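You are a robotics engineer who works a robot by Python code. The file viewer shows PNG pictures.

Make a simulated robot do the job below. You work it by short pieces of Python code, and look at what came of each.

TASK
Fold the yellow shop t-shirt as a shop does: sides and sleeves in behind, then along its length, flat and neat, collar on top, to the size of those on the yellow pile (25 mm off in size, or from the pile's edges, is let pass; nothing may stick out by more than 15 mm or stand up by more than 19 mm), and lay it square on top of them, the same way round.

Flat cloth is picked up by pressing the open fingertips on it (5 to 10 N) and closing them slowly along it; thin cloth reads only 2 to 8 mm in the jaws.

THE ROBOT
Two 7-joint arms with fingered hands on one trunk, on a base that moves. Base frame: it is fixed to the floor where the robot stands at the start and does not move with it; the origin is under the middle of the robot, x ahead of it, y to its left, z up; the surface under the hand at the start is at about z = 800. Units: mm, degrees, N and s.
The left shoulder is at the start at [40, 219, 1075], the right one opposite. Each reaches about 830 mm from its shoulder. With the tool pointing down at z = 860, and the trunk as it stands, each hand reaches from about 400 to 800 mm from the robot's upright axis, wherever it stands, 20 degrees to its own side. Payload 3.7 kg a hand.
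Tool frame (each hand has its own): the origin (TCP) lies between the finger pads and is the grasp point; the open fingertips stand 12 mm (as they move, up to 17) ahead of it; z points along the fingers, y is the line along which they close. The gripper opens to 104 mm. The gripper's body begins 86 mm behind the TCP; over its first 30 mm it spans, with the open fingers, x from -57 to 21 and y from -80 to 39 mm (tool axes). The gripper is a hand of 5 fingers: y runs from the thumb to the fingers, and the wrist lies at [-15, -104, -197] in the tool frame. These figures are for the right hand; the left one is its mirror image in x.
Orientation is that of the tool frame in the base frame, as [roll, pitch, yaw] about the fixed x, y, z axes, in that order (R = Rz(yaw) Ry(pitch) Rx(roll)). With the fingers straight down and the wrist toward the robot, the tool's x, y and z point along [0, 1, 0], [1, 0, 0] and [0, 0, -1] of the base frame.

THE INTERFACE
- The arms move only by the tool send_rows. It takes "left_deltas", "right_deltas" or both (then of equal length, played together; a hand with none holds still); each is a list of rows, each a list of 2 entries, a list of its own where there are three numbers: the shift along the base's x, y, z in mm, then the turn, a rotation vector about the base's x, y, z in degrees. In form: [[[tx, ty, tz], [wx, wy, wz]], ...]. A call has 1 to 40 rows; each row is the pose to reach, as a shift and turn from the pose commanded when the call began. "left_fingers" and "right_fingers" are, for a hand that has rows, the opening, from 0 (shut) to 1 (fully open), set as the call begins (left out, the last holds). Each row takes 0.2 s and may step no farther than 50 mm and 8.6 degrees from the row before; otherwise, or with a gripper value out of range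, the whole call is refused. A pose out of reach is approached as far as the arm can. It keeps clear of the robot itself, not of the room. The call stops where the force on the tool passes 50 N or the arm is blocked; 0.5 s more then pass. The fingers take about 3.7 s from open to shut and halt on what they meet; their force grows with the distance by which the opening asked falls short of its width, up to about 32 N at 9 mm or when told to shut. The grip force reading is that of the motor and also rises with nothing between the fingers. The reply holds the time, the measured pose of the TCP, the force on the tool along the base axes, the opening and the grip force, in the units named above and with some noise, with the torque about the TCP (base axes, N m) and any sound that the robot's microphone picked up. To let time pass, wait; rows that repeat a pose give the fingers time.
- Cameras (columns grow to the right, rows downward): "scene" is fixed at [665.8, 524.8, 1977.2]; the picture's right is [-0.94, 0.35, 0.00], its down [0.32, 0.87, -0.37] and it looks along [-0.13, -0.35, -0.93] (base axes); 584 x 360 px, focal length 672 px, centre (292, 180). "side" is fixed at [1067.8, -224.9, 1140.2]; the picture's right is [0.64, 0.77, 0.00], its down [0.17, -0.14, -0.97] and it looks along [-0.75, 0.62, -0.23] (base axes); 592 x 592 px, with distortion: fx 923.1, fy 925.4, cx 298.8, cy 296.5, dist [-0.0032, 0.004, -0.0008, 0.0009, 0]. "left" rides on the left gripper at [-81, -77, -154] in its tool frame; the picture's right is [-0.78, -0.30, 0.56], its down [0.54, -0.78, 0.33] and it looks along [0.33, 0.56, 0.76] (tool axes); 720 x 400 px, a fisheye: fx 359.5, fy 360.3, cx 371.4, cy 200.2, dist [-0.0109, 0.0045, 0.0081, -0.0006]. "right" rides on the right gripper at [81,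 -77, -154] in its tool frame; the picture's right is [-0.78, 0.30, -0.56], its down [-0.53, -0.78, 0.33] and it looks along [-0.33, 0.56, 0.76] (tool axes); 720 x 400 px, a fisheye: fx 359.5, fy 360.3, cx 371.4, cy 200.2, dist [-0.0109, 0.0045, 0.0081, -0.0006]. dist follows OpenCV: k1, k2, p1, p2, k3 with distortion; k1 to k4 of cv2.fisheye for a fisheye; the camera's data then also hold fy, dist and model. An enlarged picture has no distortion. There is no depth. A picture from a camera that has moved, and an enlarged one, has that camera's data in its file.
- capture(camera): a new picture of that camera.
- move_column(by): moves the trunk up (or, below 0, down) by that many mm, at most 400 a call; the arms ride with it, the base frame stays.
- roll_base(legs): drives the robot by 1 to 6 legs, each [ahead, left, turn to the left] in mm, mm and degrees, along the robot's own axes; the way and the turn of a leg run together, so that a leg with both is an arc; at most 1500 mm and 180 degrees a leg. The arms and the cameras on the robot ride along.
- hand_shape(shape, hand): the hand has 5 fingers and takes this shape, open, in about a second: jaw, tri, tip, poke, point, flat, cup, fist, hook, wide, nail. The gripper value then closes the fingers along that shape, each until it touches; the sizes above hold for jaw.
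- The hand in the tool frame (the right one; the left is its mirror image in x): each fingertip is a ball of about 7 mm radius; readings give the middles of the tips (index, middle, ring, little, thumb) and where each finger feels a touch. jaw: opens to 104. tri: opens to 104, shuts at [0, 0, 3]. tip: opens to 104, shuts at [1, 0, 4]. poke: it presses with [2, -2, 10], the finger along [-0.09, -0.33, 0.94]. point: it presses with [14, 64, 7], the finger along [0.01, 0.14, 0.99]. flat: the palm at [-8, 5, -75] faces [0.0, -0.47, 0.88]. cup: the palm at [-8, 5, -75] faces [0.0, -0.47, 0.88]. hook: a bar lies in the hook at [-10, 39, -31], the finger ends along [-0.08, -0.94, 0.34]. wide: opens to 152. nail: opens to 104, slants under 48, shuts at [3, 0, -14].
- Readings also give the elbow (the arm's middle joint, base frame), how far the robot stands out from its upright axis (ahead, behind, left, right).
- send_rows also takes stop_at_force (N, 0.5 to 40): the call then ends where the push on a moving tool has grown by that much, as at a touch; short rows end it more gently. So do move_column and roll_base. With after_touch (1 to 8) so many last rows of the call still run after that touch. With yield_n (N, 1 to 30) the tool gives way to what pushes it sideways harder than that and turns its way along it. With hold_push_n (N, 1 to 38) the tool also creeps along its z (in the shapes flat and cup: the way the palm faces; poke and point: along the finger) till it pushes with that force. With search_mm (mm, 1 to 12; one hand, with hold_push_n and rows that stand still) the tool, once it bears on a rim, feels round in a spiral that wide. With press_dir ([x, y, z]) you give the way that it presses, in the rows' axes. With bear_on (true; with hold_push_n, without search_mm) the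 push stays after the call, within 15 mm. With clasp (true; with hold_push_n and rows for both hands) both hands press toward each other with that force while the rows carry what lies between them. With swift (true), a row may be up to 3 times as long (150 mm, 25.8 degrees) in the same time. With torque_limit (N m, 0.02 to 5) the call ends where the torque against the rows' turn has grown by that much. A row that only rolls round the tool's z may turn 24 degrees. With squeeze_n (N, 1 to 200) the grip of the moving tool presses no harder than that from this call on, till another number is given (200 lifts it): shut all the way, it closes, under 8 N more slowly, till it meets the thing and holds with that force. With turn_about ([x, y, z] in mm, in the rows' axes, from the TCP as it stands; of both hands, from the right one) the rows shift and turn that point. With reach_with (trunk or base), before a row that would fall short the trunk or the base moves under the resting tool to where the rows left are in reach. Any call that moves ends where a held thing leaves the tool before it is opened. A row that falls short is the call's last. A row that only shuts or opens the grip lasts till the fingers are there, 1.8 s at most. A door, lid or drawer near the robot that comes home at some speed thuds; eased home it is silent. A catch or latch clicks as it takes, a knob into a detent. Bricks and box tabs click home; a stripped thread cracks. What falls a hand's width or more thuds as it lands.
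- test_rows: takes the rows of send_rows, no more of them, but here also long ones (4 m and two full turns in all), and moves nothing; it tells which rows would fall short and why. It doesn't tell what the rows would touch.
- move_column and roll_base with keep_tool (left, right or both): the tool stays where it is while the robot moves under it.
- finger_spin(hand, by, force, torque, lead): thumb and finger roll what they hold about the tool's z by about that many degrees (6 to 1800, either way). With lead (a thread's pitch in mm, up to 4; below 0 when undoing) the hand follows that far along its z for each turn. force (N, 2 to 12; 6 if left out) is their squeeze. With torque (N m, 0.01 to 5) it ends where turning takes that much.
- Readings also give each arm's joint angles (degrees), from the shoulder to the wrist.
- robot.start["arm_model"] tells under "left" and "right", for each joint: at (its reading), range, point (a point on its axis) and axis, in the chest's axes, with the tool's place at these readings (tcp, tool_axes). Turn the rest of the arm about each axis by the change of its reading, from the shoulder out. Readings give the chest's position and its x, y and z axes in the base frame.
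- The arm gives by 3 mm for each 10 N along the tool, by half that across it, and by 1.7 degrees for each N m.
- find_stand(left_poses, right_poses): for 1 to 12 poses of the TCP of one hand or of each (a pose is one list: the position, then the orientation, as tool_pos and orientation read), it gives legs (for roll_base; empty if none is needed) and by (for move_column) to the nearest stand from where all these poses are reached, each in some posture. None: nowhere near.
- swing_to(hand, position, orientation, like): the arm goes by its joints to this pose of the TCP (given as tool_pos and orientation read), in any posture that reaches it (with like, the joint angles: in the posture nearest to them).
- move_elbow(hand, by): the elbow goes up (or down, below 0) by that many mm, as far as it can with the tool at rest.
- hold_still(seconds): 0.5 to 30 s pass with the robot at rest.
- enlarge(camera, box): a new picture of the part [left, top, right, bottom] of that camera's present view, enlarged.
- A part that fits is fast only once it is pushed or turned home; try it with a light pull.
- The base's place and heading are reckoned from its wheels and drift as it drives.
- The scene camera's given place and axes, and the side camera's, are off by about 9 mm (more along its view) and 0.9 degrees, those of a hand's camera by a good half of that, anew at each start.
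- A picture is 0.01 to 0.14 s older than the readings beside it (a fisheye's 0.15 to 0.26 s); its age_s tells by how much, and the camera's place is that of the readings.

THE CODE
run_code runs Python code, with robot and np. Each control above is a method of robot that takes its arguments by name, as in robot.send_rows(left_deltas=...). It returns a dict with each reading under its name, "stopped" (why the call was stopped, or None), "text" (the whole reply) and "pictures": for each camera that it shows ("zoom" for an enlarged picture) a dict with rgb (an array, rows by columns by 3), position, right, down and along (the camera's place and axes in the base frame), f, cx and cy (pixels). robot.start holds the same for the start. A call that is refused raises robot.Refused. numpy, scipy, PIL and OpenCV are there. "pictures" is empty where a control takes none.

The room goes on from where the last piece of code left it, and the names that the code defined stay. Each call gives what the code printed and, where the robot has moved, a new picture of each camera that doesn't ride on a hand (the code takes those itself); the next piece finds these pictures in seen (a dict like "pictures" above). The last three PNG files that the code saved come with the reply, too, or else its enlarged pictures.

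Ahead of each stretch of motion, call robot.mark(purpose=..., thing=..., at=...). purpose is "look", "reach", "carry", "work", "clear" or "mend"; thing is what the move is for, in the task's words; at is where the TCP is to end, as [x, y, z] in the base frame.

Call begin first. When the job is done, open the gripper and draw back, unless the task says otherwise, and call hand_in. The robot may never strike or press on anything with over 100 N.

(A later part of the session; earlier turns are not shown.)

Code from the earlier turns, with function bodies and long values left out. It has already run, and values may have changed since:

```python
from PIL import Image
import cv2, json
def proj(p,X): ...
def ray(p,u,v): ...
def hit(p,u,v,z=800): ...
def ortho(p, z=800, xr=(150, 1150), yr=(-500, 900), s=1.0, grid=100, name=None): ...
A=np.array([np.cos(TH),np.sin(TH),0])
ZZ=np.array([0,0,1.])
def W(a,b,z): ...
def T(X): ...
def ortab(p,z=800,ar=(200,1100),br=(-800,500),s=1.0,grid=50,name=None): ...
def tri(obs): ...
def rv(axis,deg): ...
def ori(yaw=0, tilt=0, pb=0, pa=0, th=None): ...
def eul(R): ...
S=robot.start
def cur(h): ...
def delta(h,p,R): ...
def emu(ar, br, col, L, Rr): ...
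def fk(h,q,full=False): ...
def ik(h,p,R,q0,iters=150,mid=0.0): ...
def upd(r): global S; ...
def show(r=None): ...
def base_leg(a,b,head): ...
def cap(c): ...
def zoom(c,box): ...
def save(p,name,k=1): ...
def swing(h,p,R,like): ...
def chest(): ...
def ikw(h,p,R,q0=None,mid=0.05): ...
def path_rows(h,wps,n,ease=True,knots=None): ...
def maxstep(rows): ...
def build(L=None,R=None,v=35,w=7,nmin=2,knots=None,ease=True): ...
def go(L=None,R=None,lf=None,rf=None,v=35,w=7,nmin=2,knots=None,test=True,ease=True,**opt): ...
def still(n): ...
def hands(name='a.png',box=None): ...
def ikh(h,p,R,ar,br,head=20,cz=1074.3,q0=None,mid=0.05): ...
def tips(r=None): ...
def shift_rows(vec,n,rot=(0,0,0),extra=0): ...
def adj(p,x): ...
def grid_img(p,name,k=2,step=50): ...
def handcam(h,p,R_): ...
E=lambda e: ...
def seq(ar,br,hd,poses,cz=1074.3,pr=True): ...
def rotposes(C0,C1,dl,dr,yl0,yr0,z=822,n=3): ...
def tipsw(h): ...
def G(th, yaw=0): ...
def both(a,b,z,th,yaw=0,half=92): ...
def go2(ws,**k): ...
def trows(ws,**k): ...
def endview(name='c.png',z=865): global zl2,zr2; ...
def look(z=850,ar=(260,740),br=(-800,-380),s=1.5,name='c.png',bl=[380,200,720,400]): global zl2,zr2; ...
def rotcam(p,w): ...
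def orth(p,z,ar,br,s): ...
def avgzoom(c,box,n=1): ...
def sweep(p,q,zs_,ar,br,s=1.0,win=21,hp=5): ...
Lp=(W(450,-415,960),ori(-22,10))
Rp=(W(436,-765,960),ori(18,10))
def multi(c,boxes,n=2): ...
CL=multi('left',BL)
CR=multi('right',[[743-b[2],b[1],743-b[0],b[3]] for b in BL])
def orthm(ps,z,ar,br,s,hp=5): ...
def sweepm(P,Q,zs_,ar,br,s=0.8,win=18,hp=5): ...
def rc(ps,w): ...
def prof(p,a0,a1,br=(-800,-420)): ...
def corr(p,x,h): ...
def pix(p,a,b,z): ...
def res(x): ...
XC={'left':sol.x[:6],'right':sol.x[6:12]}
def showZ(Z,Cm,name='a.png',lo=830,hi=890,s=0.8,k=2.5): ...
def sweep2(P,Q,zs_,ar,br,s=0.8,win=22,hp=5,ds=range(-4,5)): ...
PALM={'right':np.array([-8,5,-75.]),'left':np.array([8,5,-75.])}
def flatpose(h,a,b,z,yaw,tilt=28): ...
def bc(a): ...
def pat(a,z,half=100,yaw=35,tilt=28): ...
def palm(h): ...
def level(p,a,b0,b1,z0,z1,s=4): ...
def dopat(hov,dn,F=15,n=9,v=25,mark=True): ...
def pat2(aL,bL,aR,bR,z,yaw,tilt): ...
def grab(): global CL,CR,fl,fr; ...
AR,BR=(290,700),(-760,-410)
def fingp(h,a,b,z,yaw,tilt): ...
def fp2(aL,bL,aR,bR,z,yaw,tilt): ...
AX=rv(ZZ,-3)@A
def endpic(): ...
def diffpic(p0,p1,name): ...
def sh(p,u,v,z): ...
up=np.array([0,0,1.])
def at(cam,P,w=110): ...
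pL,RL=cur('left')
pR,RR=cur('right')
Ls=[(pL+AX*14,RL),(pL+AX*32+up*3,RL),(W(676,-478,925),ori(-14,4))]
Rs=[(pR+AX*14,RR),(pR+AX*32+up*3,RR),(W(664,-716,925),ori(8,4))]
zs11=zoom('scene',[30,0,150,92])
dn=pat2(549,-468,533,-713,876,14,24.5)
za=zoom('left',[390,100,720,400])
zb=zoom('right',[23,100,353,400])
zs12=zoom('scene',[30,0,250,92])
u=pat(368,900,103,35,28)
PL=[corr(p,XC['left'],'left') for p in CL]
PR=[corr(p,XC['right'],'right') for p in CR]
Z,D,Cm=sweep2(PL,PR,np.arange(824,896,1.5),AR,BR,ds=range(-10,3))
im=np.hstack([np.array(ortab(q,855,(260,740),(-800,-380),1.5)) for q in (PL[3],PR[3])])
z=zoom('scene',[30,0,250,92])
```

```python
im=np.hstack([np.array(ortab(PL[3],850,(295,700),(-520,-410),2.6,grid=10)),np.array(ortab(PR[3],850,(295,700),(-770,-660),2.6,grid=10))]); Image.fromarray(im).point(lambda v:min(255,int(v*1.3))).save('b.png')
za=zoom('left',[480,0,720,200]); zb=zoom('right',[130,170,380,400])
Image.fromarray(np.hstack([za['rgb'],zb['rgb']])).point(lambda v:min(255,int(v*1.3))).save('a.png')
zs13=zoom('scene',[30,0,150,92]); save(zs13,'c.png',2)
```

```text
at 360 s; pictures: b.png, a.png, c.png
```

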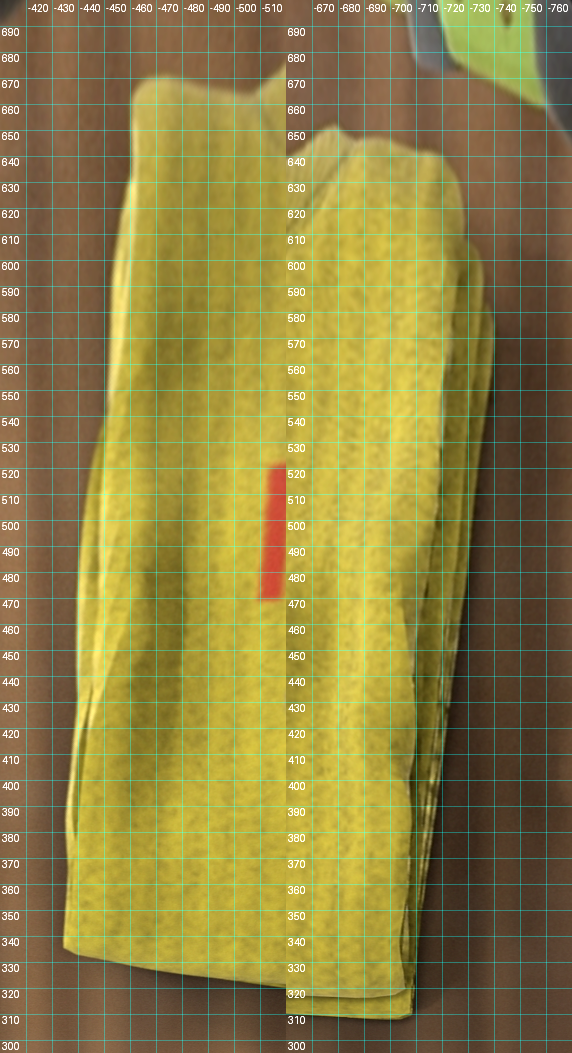

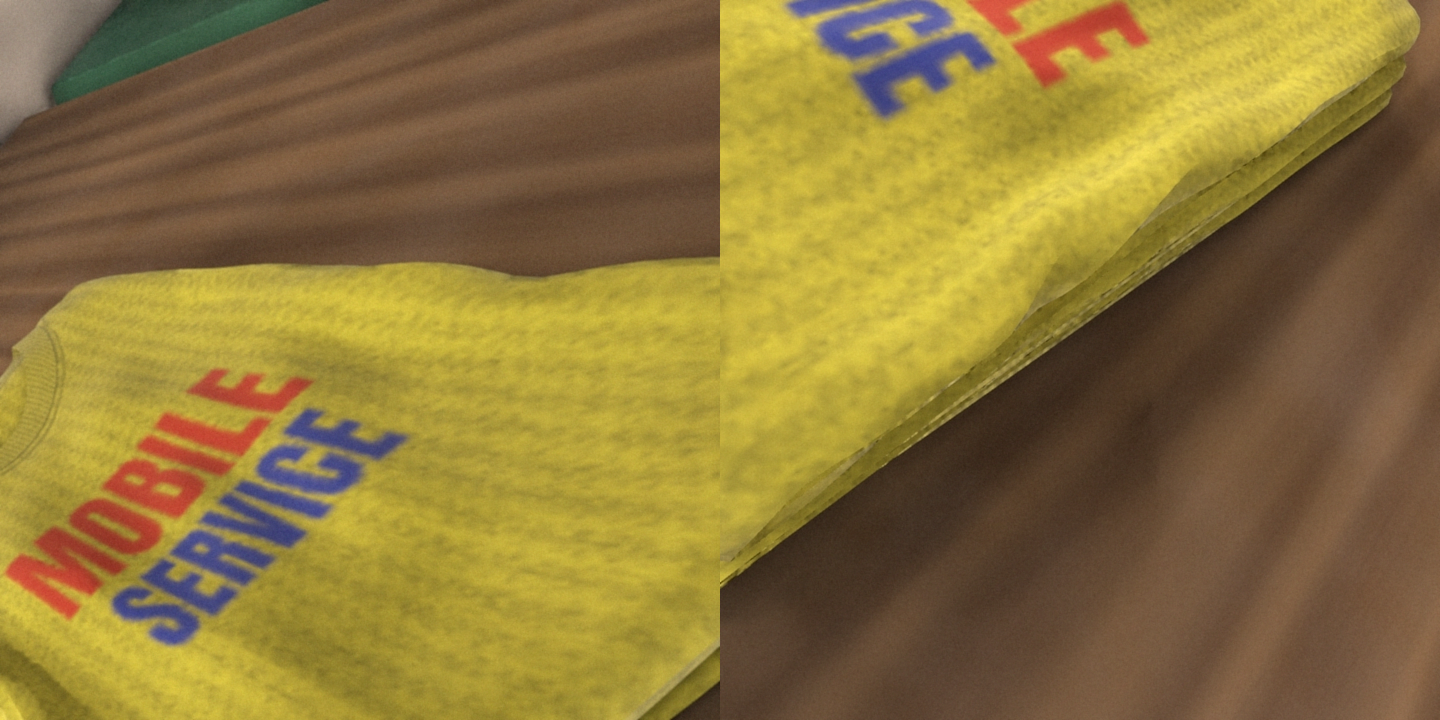

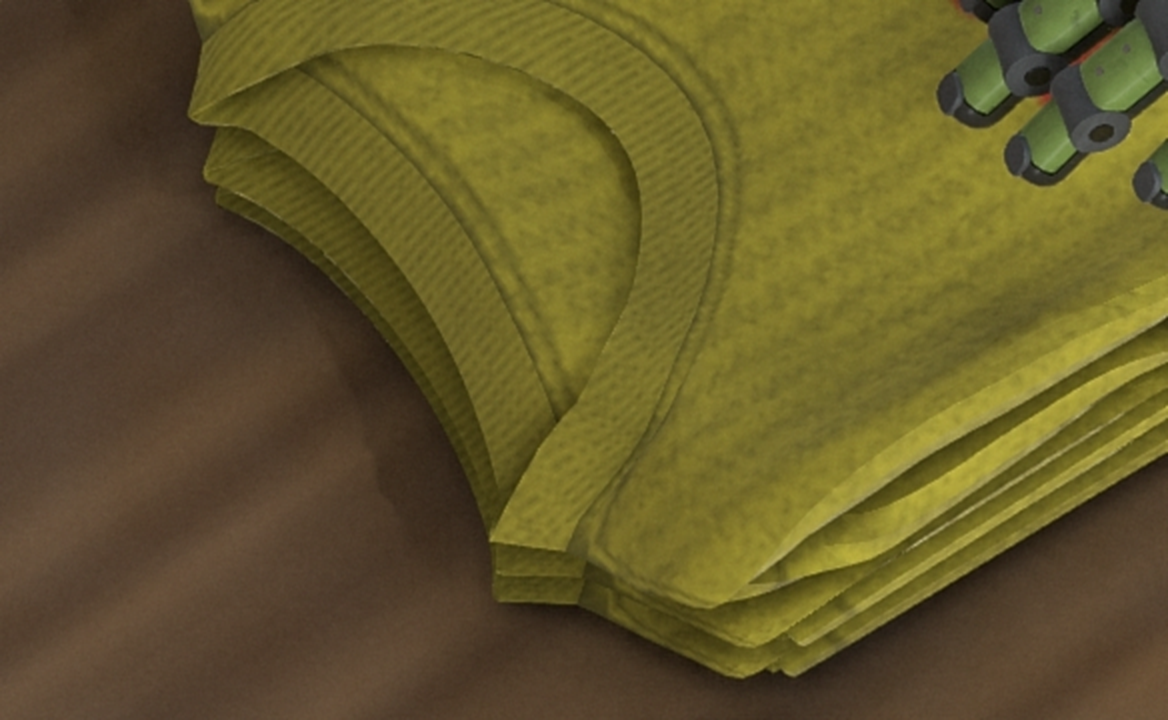

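```python
zq=corr(za,XC['left'],'left')
def atb(p,u,v,b):
    d=T(ray(p,u,v)); o=T(p['position']); return (o+d*(b-o[1])/d[1]).round(1)
for u,v in [(80,284),(130,273),(200,268),(280,264),(350,266),(420,262),(470,266),(530,276),(600,266),(700,257)]:
    print((u,v),[atb(zq,u,v,b).tolist() for b in (-690,-700,-712)])
AR2,BR2=(400,660),(-740,-640)
Z2,D2,C2=sweep2(PL+[zq],PR+[corr(zb,XC['right'],'right')],np.arange(845,890,1.),AR2,BR2,s=1.2,win=11,hp=3,ds=range(-13,0))
for a_ in range(640,400,-15): print(a_,[ (int(Z2[int((AR2[1]-a_)*1.2),int((BR2[1]-b_)*1.2)])-800 if C2[int((AR2[1]-a_)*1.2),int((BR2[1]-b_)*1.2)]>0.55 else 0) for b_ in range(-660,-725,-6)])
```

```text
(80, 284) [[597.9, -690.0, 886.9], [609.3, -700.0, 878.4], [623.0, -712.0, 868.2]]
(130, 273) [[560.8, -690.0, 892.3], [570.6, -700.0, 884.0], [582.4, -712.0, 874.1]]
(200, 268) [[520.6, -690.0, 892.5], [528.7, -700.0, 884.2], [538.5, -712.0, 874.3]]
(280, 264) [[484.0, -690.0, 891.8], [490.6, -700.0, 883.5], [498.5, -712.0, 873.6]]
(350, 266) [[457.8, -690.0, 888.8], [463.3, -700.0, 880.4], [469.9, -712.0, 870.3]]
(420, 262) [[435.6, -690.0, 888.8], [440.2, -700.0, 880.4], [445.6, -712.0, 870.3]]
(470, 266) [[421.5, -690.0, 886.0], [425.4, -700.0, 877.5], [430.1, -712.0, 867.2]]
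(530, 276) [[405.7, -690.0, 880.9], [409.0, -700.0, 872.2], [412.9, -712.0, 861.6]]
(600, 266) [[390.9, -690.0, 883.7], [393.6, -700.0, 875.0], [396.8, -712.0, 864.7]]
(700, 257) [[372.7, -690.0, 885.3], [374.6, -700.0, 876.7], [376.9, -712.0, 866.4]]
640 [51, 50, 86, 66, 66, 63, 61, 60, 59, 59, 59]
625 [85, 61, 62, 62, 75, 64, 72, 72, 71, 55, 55]
610 [61, 62, 62, 63, 64, 65, 66, 66, 66, 83, 0]
595 [60, 61, 61, 62, 62, 62, 63, 64, 65, 65, 65]
580 [59, 59, 59, 59, 60, 60, 61, 62, 64, 65, 66]
565 [58, 58, 58, 58, 59, 60, 61, 62, 64, 66, 65]
550 [58, 57, 57, 58, 58, 59, 61, 62, 65, 67, 67]
535 [58, 57, 58, 58, 59, 59, 60, 62, 77, 68, 68]
520 [58, 58, 58, 59, 60, 61, 52, 52, 77, 69, 68]
505 [59, 59, 59, 60, 50, 74, 87, 67, 78, 69, 69]
490 [61, 61, 62, 63, 64, 88, 87, 79, 70, 69, 68]
475 [62, 63, 63, 63, 64, 57, 81, 81, 0, 70, 85]
460 [63, 62, 61, 61, 63, 79, 71, 75, 75, 84, 86]
445 [60, 59, 59, 59, 74, 84, 84, 74, 73, 72, 60]
430 [59, 58, 58, 58, 89, 68, 83, 70, 69, 69, 56]
415 [57, 57, 57, 58, 0, 54, 69, 0, 0, 54, 54]
at 360 s; pictures: none, as the robot has not moved
```

```python
def silh(cam):
    z_=zoom(cam,[480,0,720,220] if cam=='left' else [23,0,263,220]); return corr(z_,XC[cam],cam)
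def edgeprof(p,side,near):
    # silhouette of the far side edge as z over a, taking the edge's b from the near camera's ortho
    out=[]
    for a_ in range(360,650,20):
        bs=np.arange(-690,-745,-0.5) if side=='right' else np.arange(-480,-420,0.5)
        def yel(q,P):
            uv=proj(q,P).astype(np.float32); c=cv2.remap(q['rgb'],uv[None,:,0],uv[None,:,1],cv2.INTER_LINEAR,borderValue=(0,0,0))[0].astype(float)
            return (c[:,1]-c[:,2])/(c[:,1]+c[:,2]+5)>0.33
        b_=near(a_)
        zz=np.arange(840,900,0.5); m=yel(p,np.array([W(a_,b_,z_) for z_ in zz]))
        out.append((a_,int(zz[np.nonzero(m)[0].max()]-800) if m.any() else None))
    return out
eL=lambda a_: np.interp(a_,[340,400,440,480,540,600,650],[-437,-440,-445,-449,-452,-457,-461])-3
eR=lambda a_: np.interp(a_,[330,400,440,470,500,540,600,630],[-705,-707,-709,-705,-717,-720,-723,-727])+3
sl,sr=silh('left'),silh('right')
print('right edge',edgeprof(sl,'right',eR)); print('left edge',edgeprof(sr,'left',eL))
Image.fromarray(np.hstack([sl['rgb'],sr['rgb']])).point(lambda v:min(255,int(v*1.3))).save('a.png')
```

```text
right edge [(360, None), (380, 73), (400, 69), (420, 68), (440, 74), (460, 76), (480, 72), (500, 71), (520, 70), (540, 69), (560, 67), (580, 66), (600, 63), (620, 57), (640, 54)]
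left edge [(360, None), (380, 59), (400, 61), (420, 61), (440, 60), (460, 61), (480, 61), (500, 60), (520, 61), (540, 61), (560, 61), (580, 62), (600, 62), (620, 60), (640, 55)]
at 360 s; pictures: a.png
```

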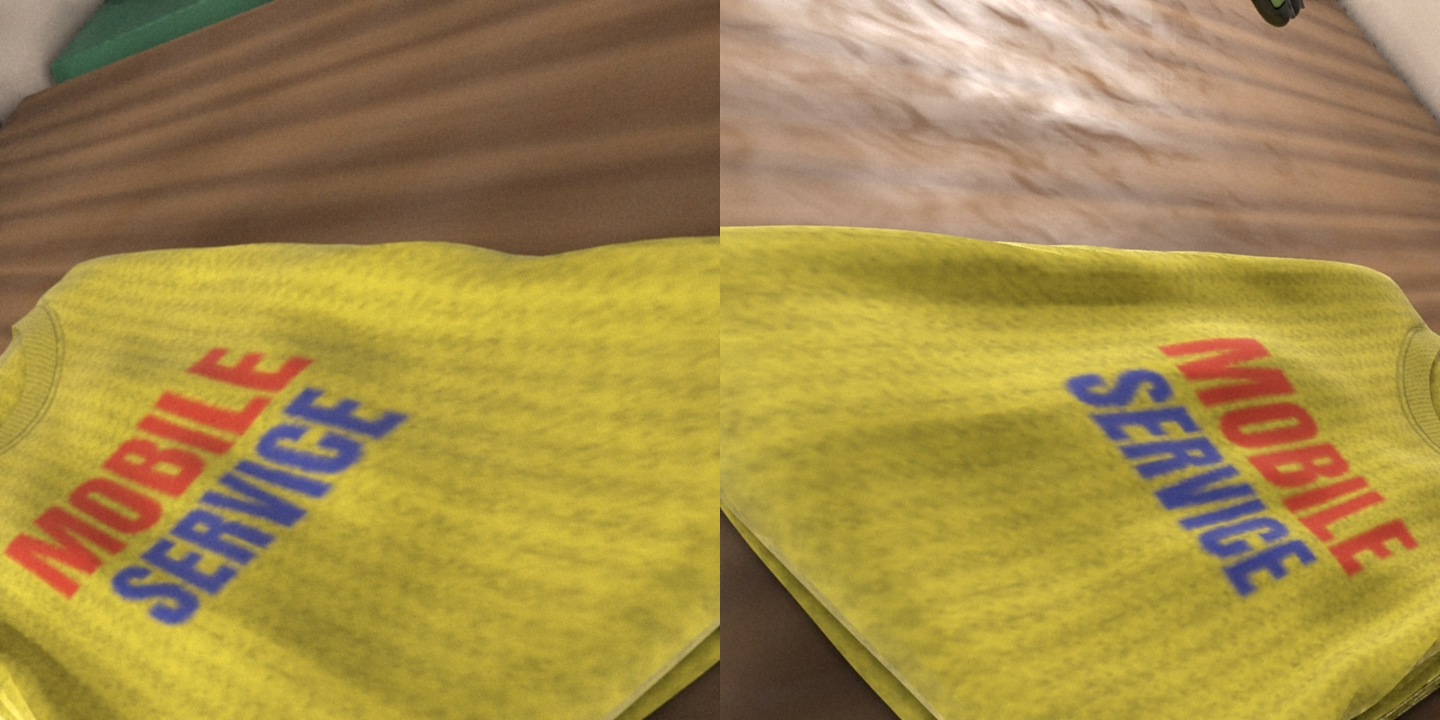

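```python
def chop(a,b,z,yaw=4,tilt=31,roll=10):
    Rm=rv(rv(ZZ,yaw)@A,roll)@ori(yaw,tilt); return W(a,b,z)-Rm@PALM['right'],Rm
def pressR(ws,F=12,n=8):
    robot.mark(purpose='work',thing='yellow shop t-shirt',at=[float(x) for x in ws[-1][0]-up*12])
    r=go(None,ws,v=25)
    r=upd(robot.send_rows(right_deltas=still(n),hold_push_n=F,press_dir=[0,0,-1]))
    print(palm('right'),S['right_ft_force'],S['right_torque'],tipsw('right').round().tolist())
pressR([chop(462,-678,915,tilt=26),chop(458,-673,874)])
a_=zoom('left',[480,0,720,220])
save(a_,'a.png',1.3)
```

```text
t 363.7 stopped None base [101.0, -578.8, 18.7] ab [-103.1 -578.4] chest z 1074.0
  left abz [ 450.5 -413.2  951. ] ori [170.1, -0.3, 88.2] F [0.1, 0.2, -0.1] open 95.9 gf 0.2 q [ 82.9  53.1 -70.6 109.6  62.8 -66.   37.7] elb [ 155.  -123.7 1056. ]
  right abz [ 491.1 -650.6  808.3] ori [149.3, -10.2, 113.6] F [0.6, 0.0, 0.8] open 95.9 gf 0.0 q [ 56.   32.5 -75.7 103.6  -2.6 -61.3  86.4] elb [ 165.1 -958.3  923.2]
[ 458.5 -672.   857.1] [0.2, -1.2, 12.1] [-0.68, 0.59, 0.01] [[561.0, -646.0, 863.0], [574.0, -667.0, 861.0], [565.0, -690.0, 856.0], [542.0, -713.0, 852.0], [514.0, -621.0, 867.0]]
at 366 s; pictures: scene, side, a.png
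```

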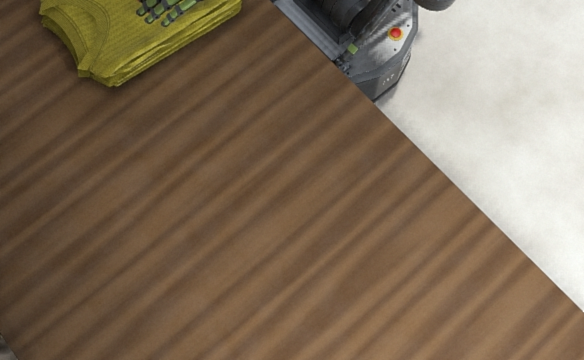

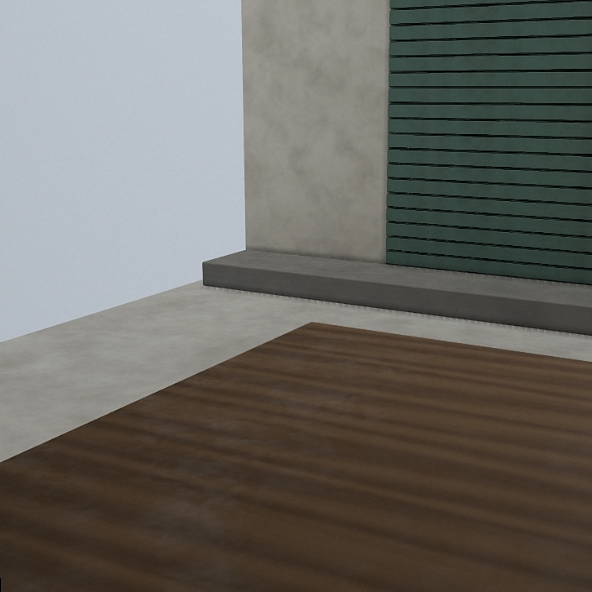

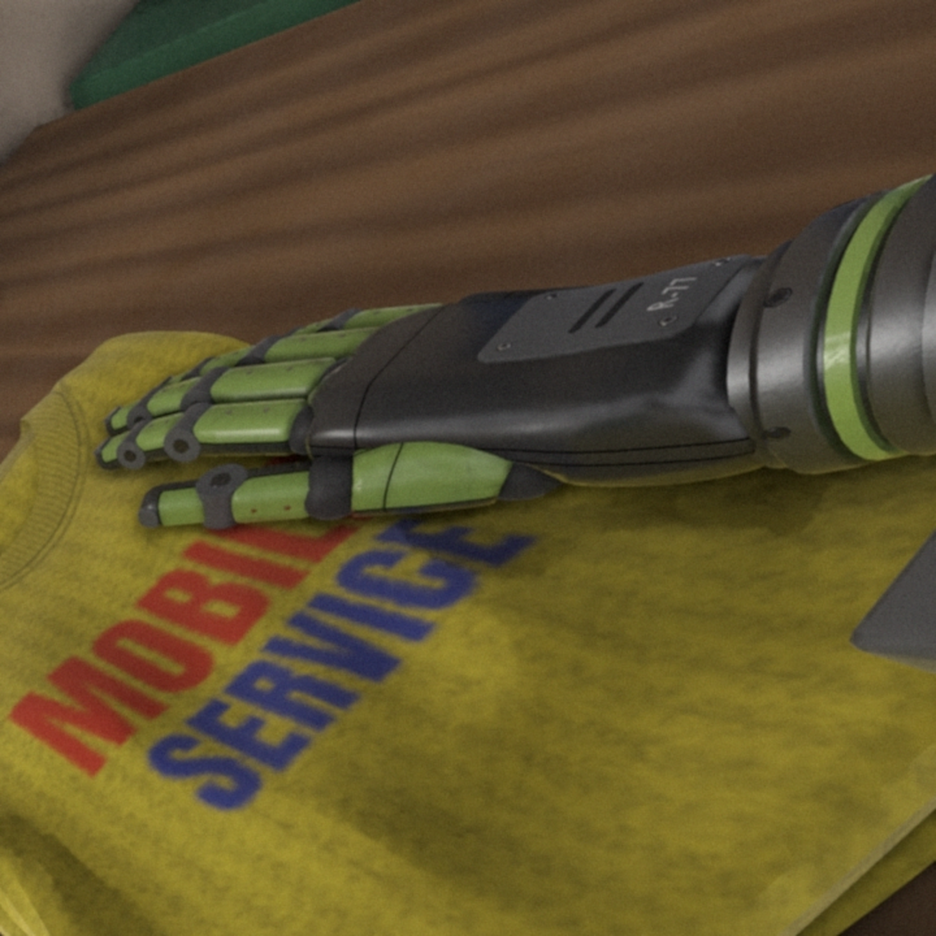

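```python
pressR([chop(455,-674,893),chop(392,-683,898,yaw=12,tilt=29.5),chop(386,-684,874,yaw=12,tilt=29.5)],F=13)
robot.mark(purpose='clear',thing='yellow shop t-shirt',at=[float(x) for x in Rp[0]])
r=go(None,[chop(388,-686,905,yaw=12,tilt=28),Rp],v=35,knots=[0.3,1])
sl=silh('left'); zb=corr(zoom('right',[130,130,380,400]),XC['right'],'right')
print('right edge',edgeprof(sl,'right',eR))
Image.fromarray(np.hstack([sl['rgb'],zb['rgb']])).point(lambda v:min(255,int(v*1.3))).save('a.png')
grab(); PL=[corr(p,XC['left'],'left') for p in CL]; PR=[corr(p,XC['right'],'right') for p in CR]
im=np.hstack([np.array(ortab(PL[3],860,(295,700),(-520,-410),2.6,grid=10)),np.array(ortab(PR[3],860,(295,700),(-770,-660),2.6,grid=10))]); Image.fromarray(im).point(lambda v:min(255,int(v*1.3))).save('b.png')
Z,D,Cm=sweep2(PL,PR,np.arange(824,896,1.5),AR,BR,ds=range(-10,3)); showZ(Z,Cm-0.1,'c.png')
```

```text
t 369.6 stopped None base [101.0, -578.8, 18.7] ab [-103.1 -578.4] chest z 1074.1
  left abz [ 450.5 -413.5  951.1] ori [170.1, -0.3, 88.2] F [0.1, 0.2, -0.3] open 95.9 gf 0.0 q [ 82.9  53.1 -70.6 109.5  62.8 -66.   37.6] elb [ 155.4 -123.7 1056. ]
  right abz [ 413.5 -657.7  802.4] ori [149.9, -10.4, 122.3] F [0.7, 0.2, 0.8] open 95.9 gf 0.1 q [ 50.4  42.9 -76.2 119.1  -4.  -58.   84.8] elb [  123.6 -1005.    922.1]
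[ 385.3 -684.5  852.9] [0.1, -1.0, 11.7] [-0.24, -0.21, 0.03] [[483.0, -644.0, 860.0], [499.0, -663.0, 856.0], [494.0, -686.0, 854.0], [474.0, -713.0, 850.0], [432.0, -624.0, 864.0]]
t 374.4 stopped None base [100.9, -578.8, 18.7] ab [-103.1 -578.4] chest z 1074.9
  left abz [ 450.5 -413.7  950.5] ori [170.1, -0.3, 88.2] F [-0.1, 0.1, -0.3] open 95.9 gf 0.0 q [ 82.8  53.1 -70.6 109.6  62.7 -65.9  37.7] elb [ 155.3 -123.7 1056. ]
  right abz [ 435.7 -764.7  952.3] ori [170.8, -0.7, 127.4] F [0.3, 0.1, 0.1] open 95.9 gf 0.0 q [ 82.2  52.7 -69.2 110.9  62.1 -68.5  40.7] elb [  136.2 -1044.2  1054.2]
right edge [(360, None), (380, 69), (400, 69), (420, 67), (440, 70), (460, 69), (480, 65), (500, 66), (520, 66), (540, 64), (560, 64), (580, 64), (600, 61), (620, 55), (640, 50)]
at 374 s; pictures: scene, side, a.png, b.png, c.png
```

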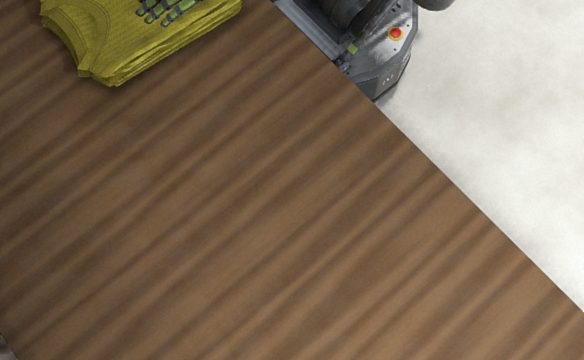

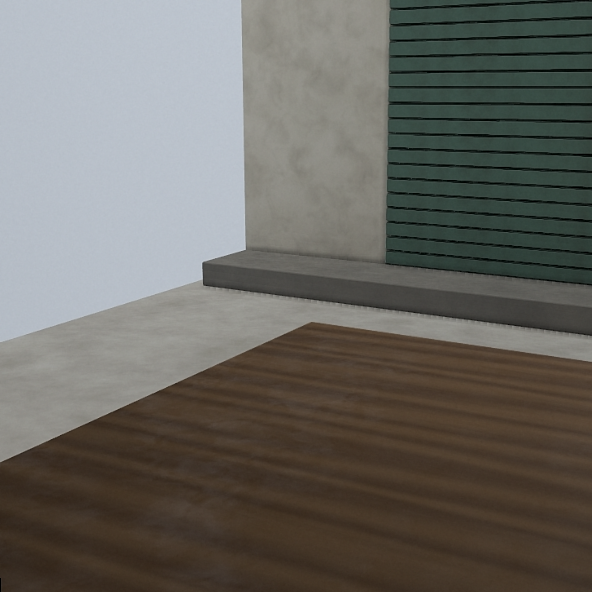

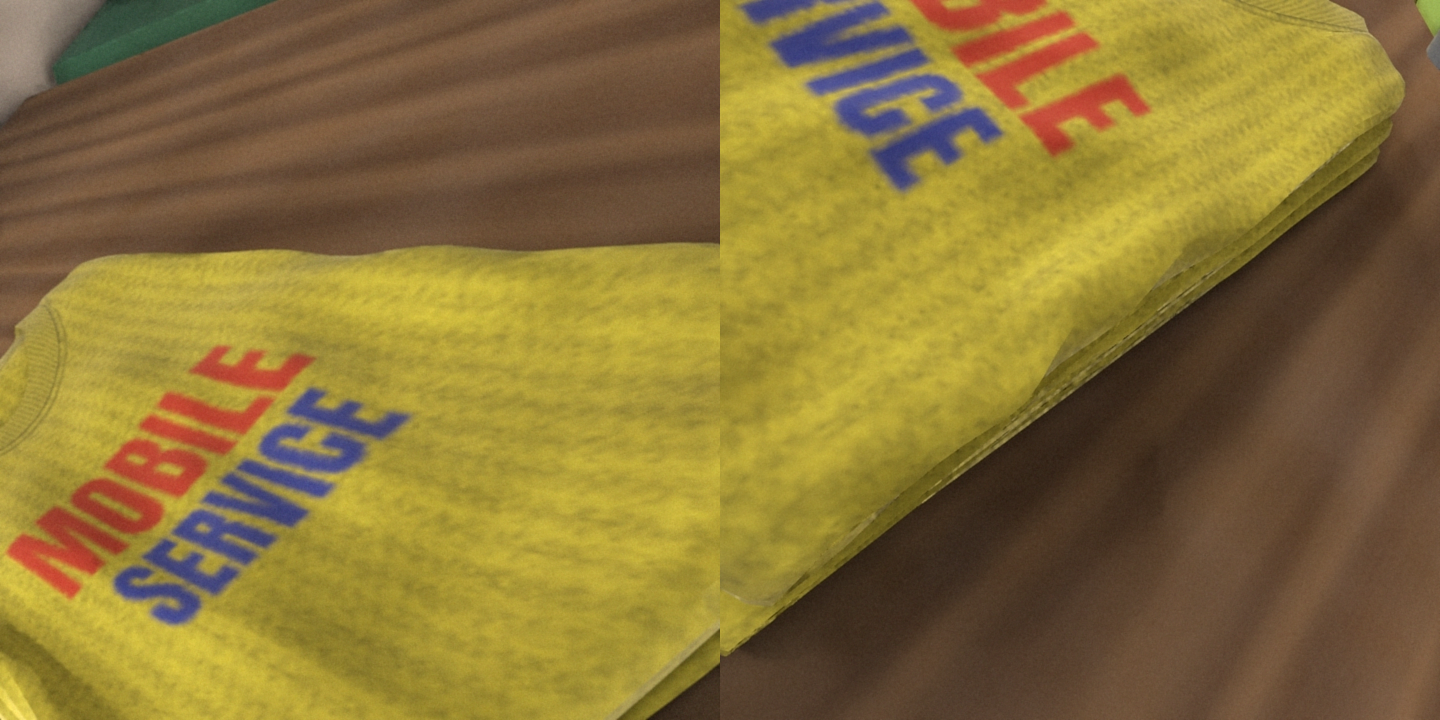

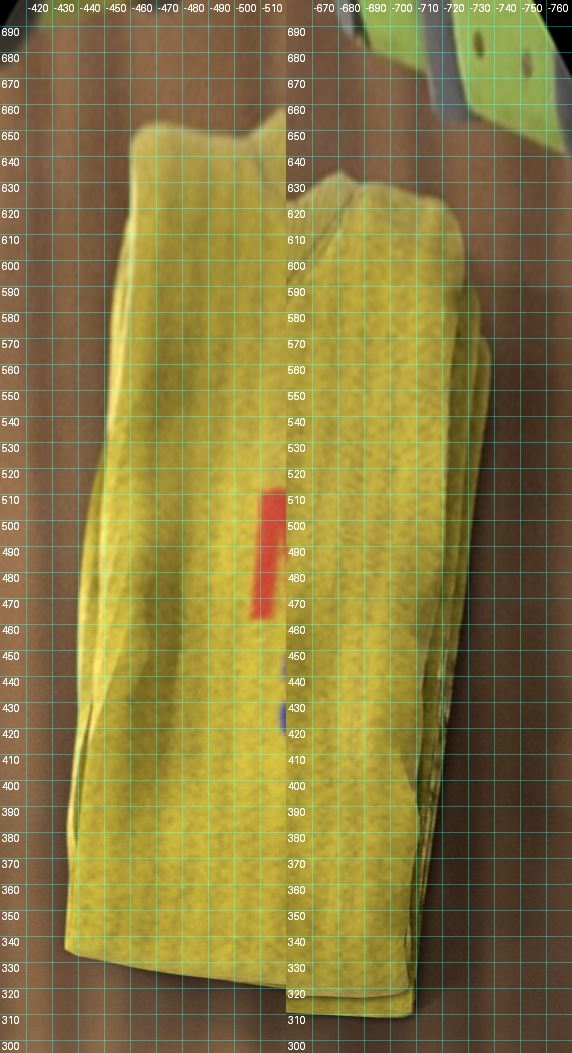

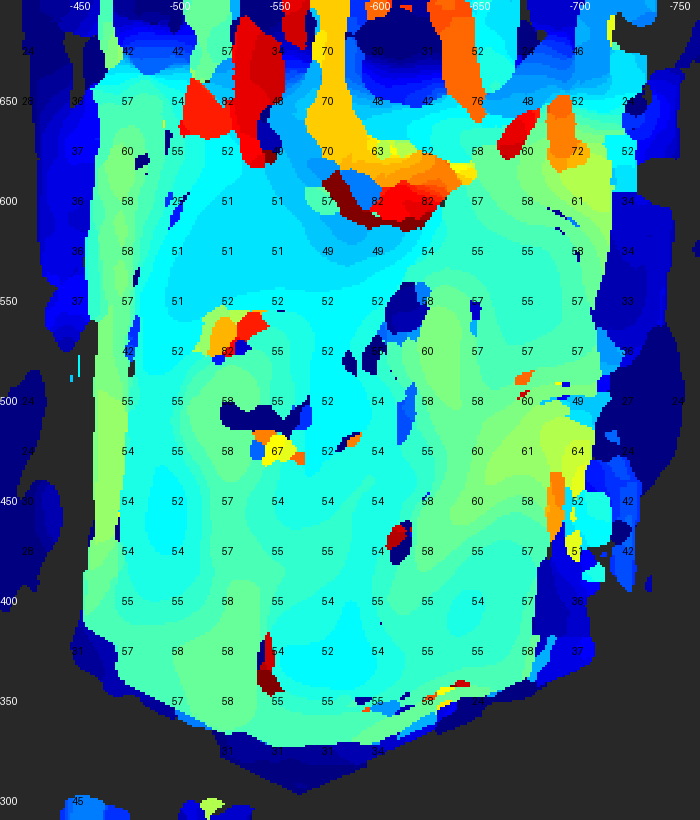

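```python
leg=base_leg(-330,-578,18.7)
robot.mark(purpose='clear',thing='yellow shop t-shirt',at=[float(x) for x in cur('right')[0]-A*227])
r=upd(robot.roll_base(legs=[leg]))
r=upd(robot.hand_shape(shape='jaw',hand='left')); r=upd(robot.hand_shape(shape='jaw',hand='right')); show()
hands('a.png')
z=zoom('scene',[30,0,250,92]); save(z,'b.png',2)
```

```text
t 378.5 stopped None base [-105.0, -654.7, 18.9] ab [-322.6 -579.3] chest z 1074.6
  left abz [ 226.9 -415.2  951.1] ori [170.1, -0.3, 88.4] F [0.1, 0.4, -0.2] open 95.2 gf 0.1 q [ 82.9  53.1 -70.6 109.6  62.7 -66.   37.7] elb [ -69.  -124.9 1056.1]
  right abz [ 212.6 -765.9  952.4] ori [170.7, -0.7, 127.5] F [0.2, -0.1, 0.2] open 100.1 gf 0.1 q [ 82.1  52.8 -69.2 111.   62.  -68.5  40.8] elb [  -87.1 -1046.5  1054.2]
at 380 s; pictures: scene, side, a.png, b.png
```

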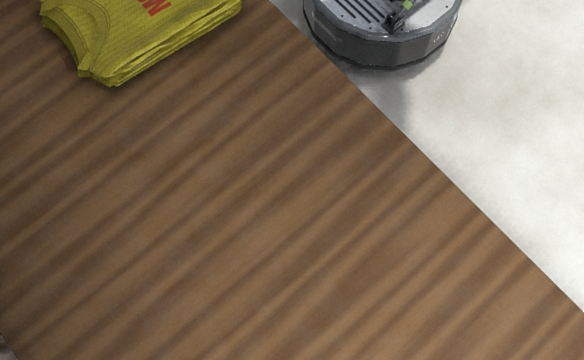

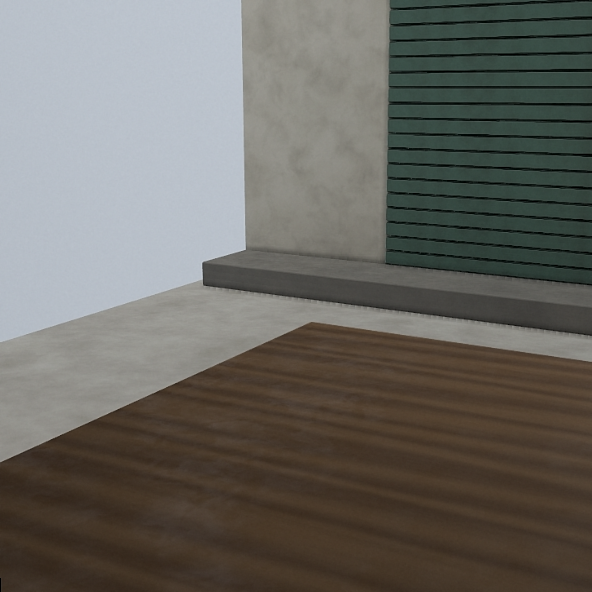

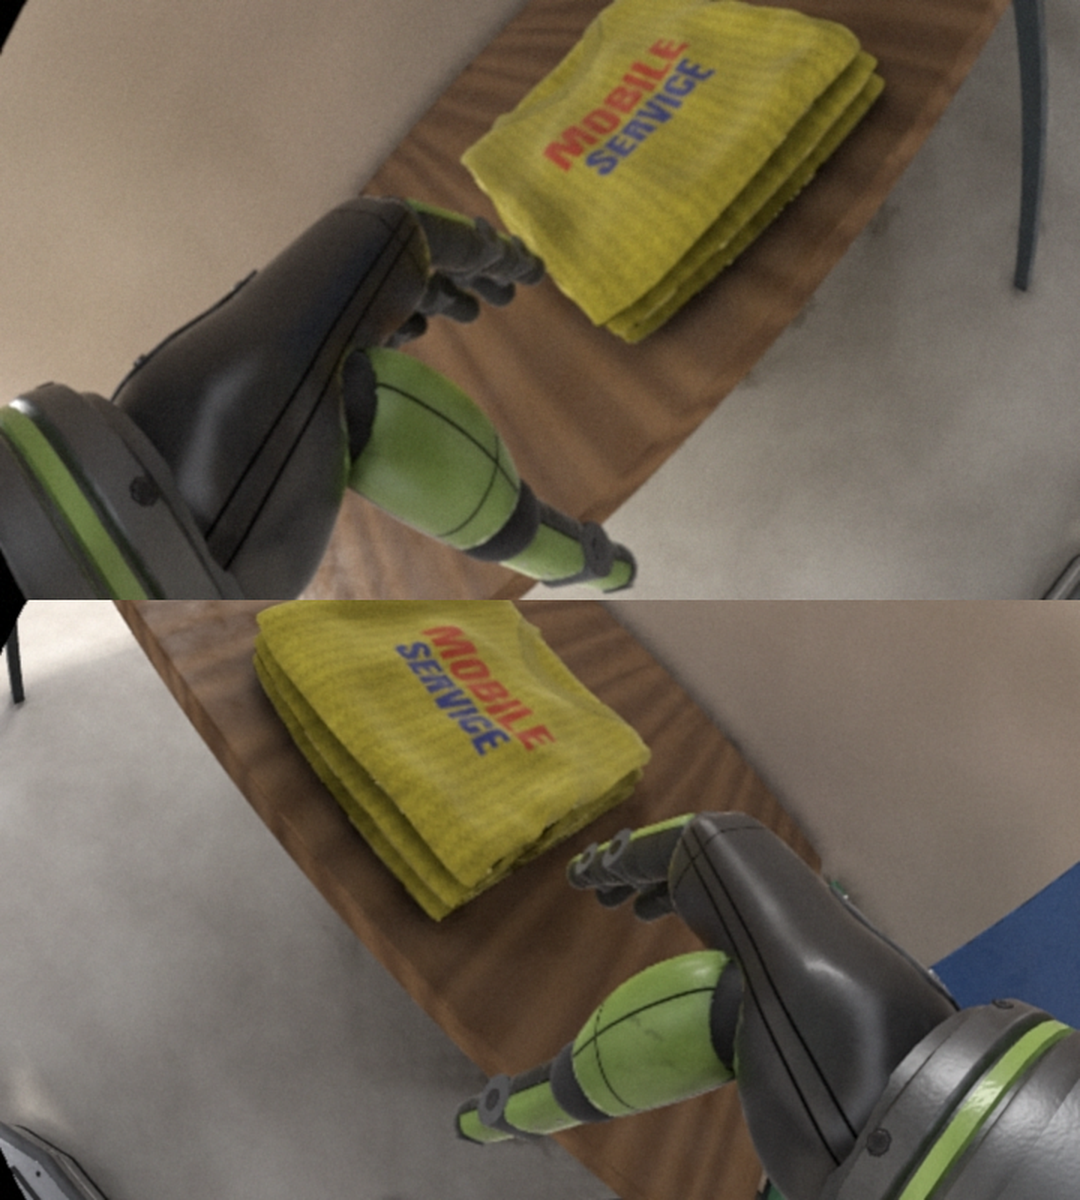

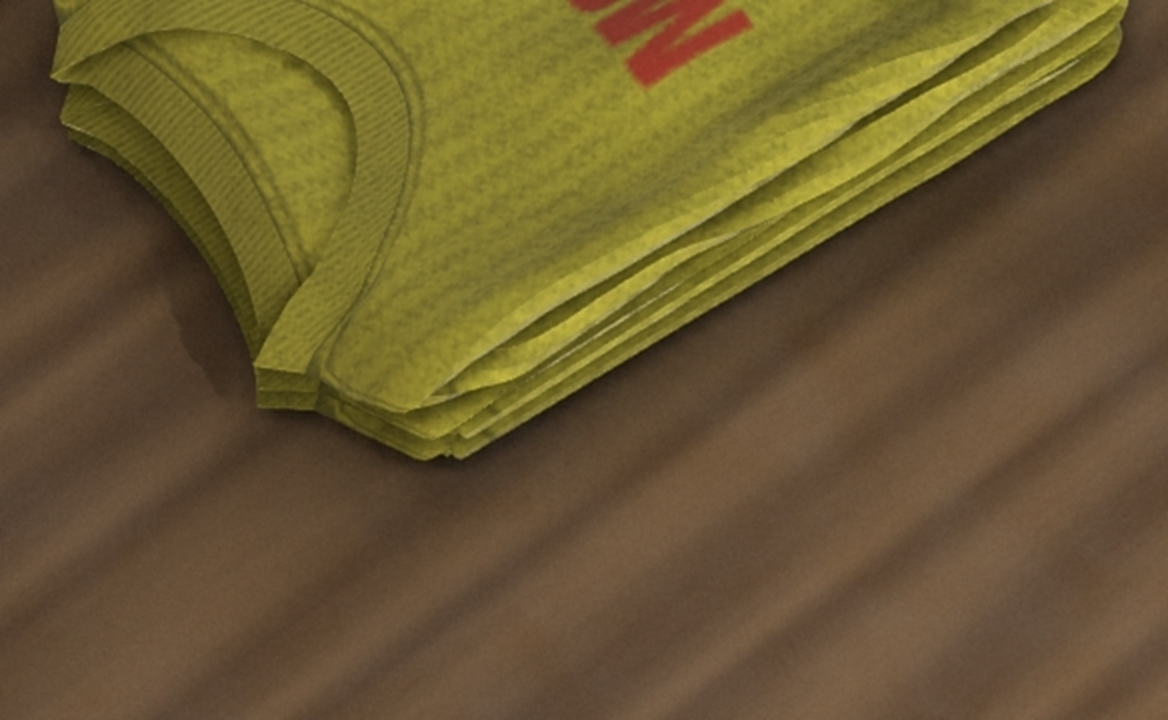

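Request:
hand_in()

```text
Handed in.
```

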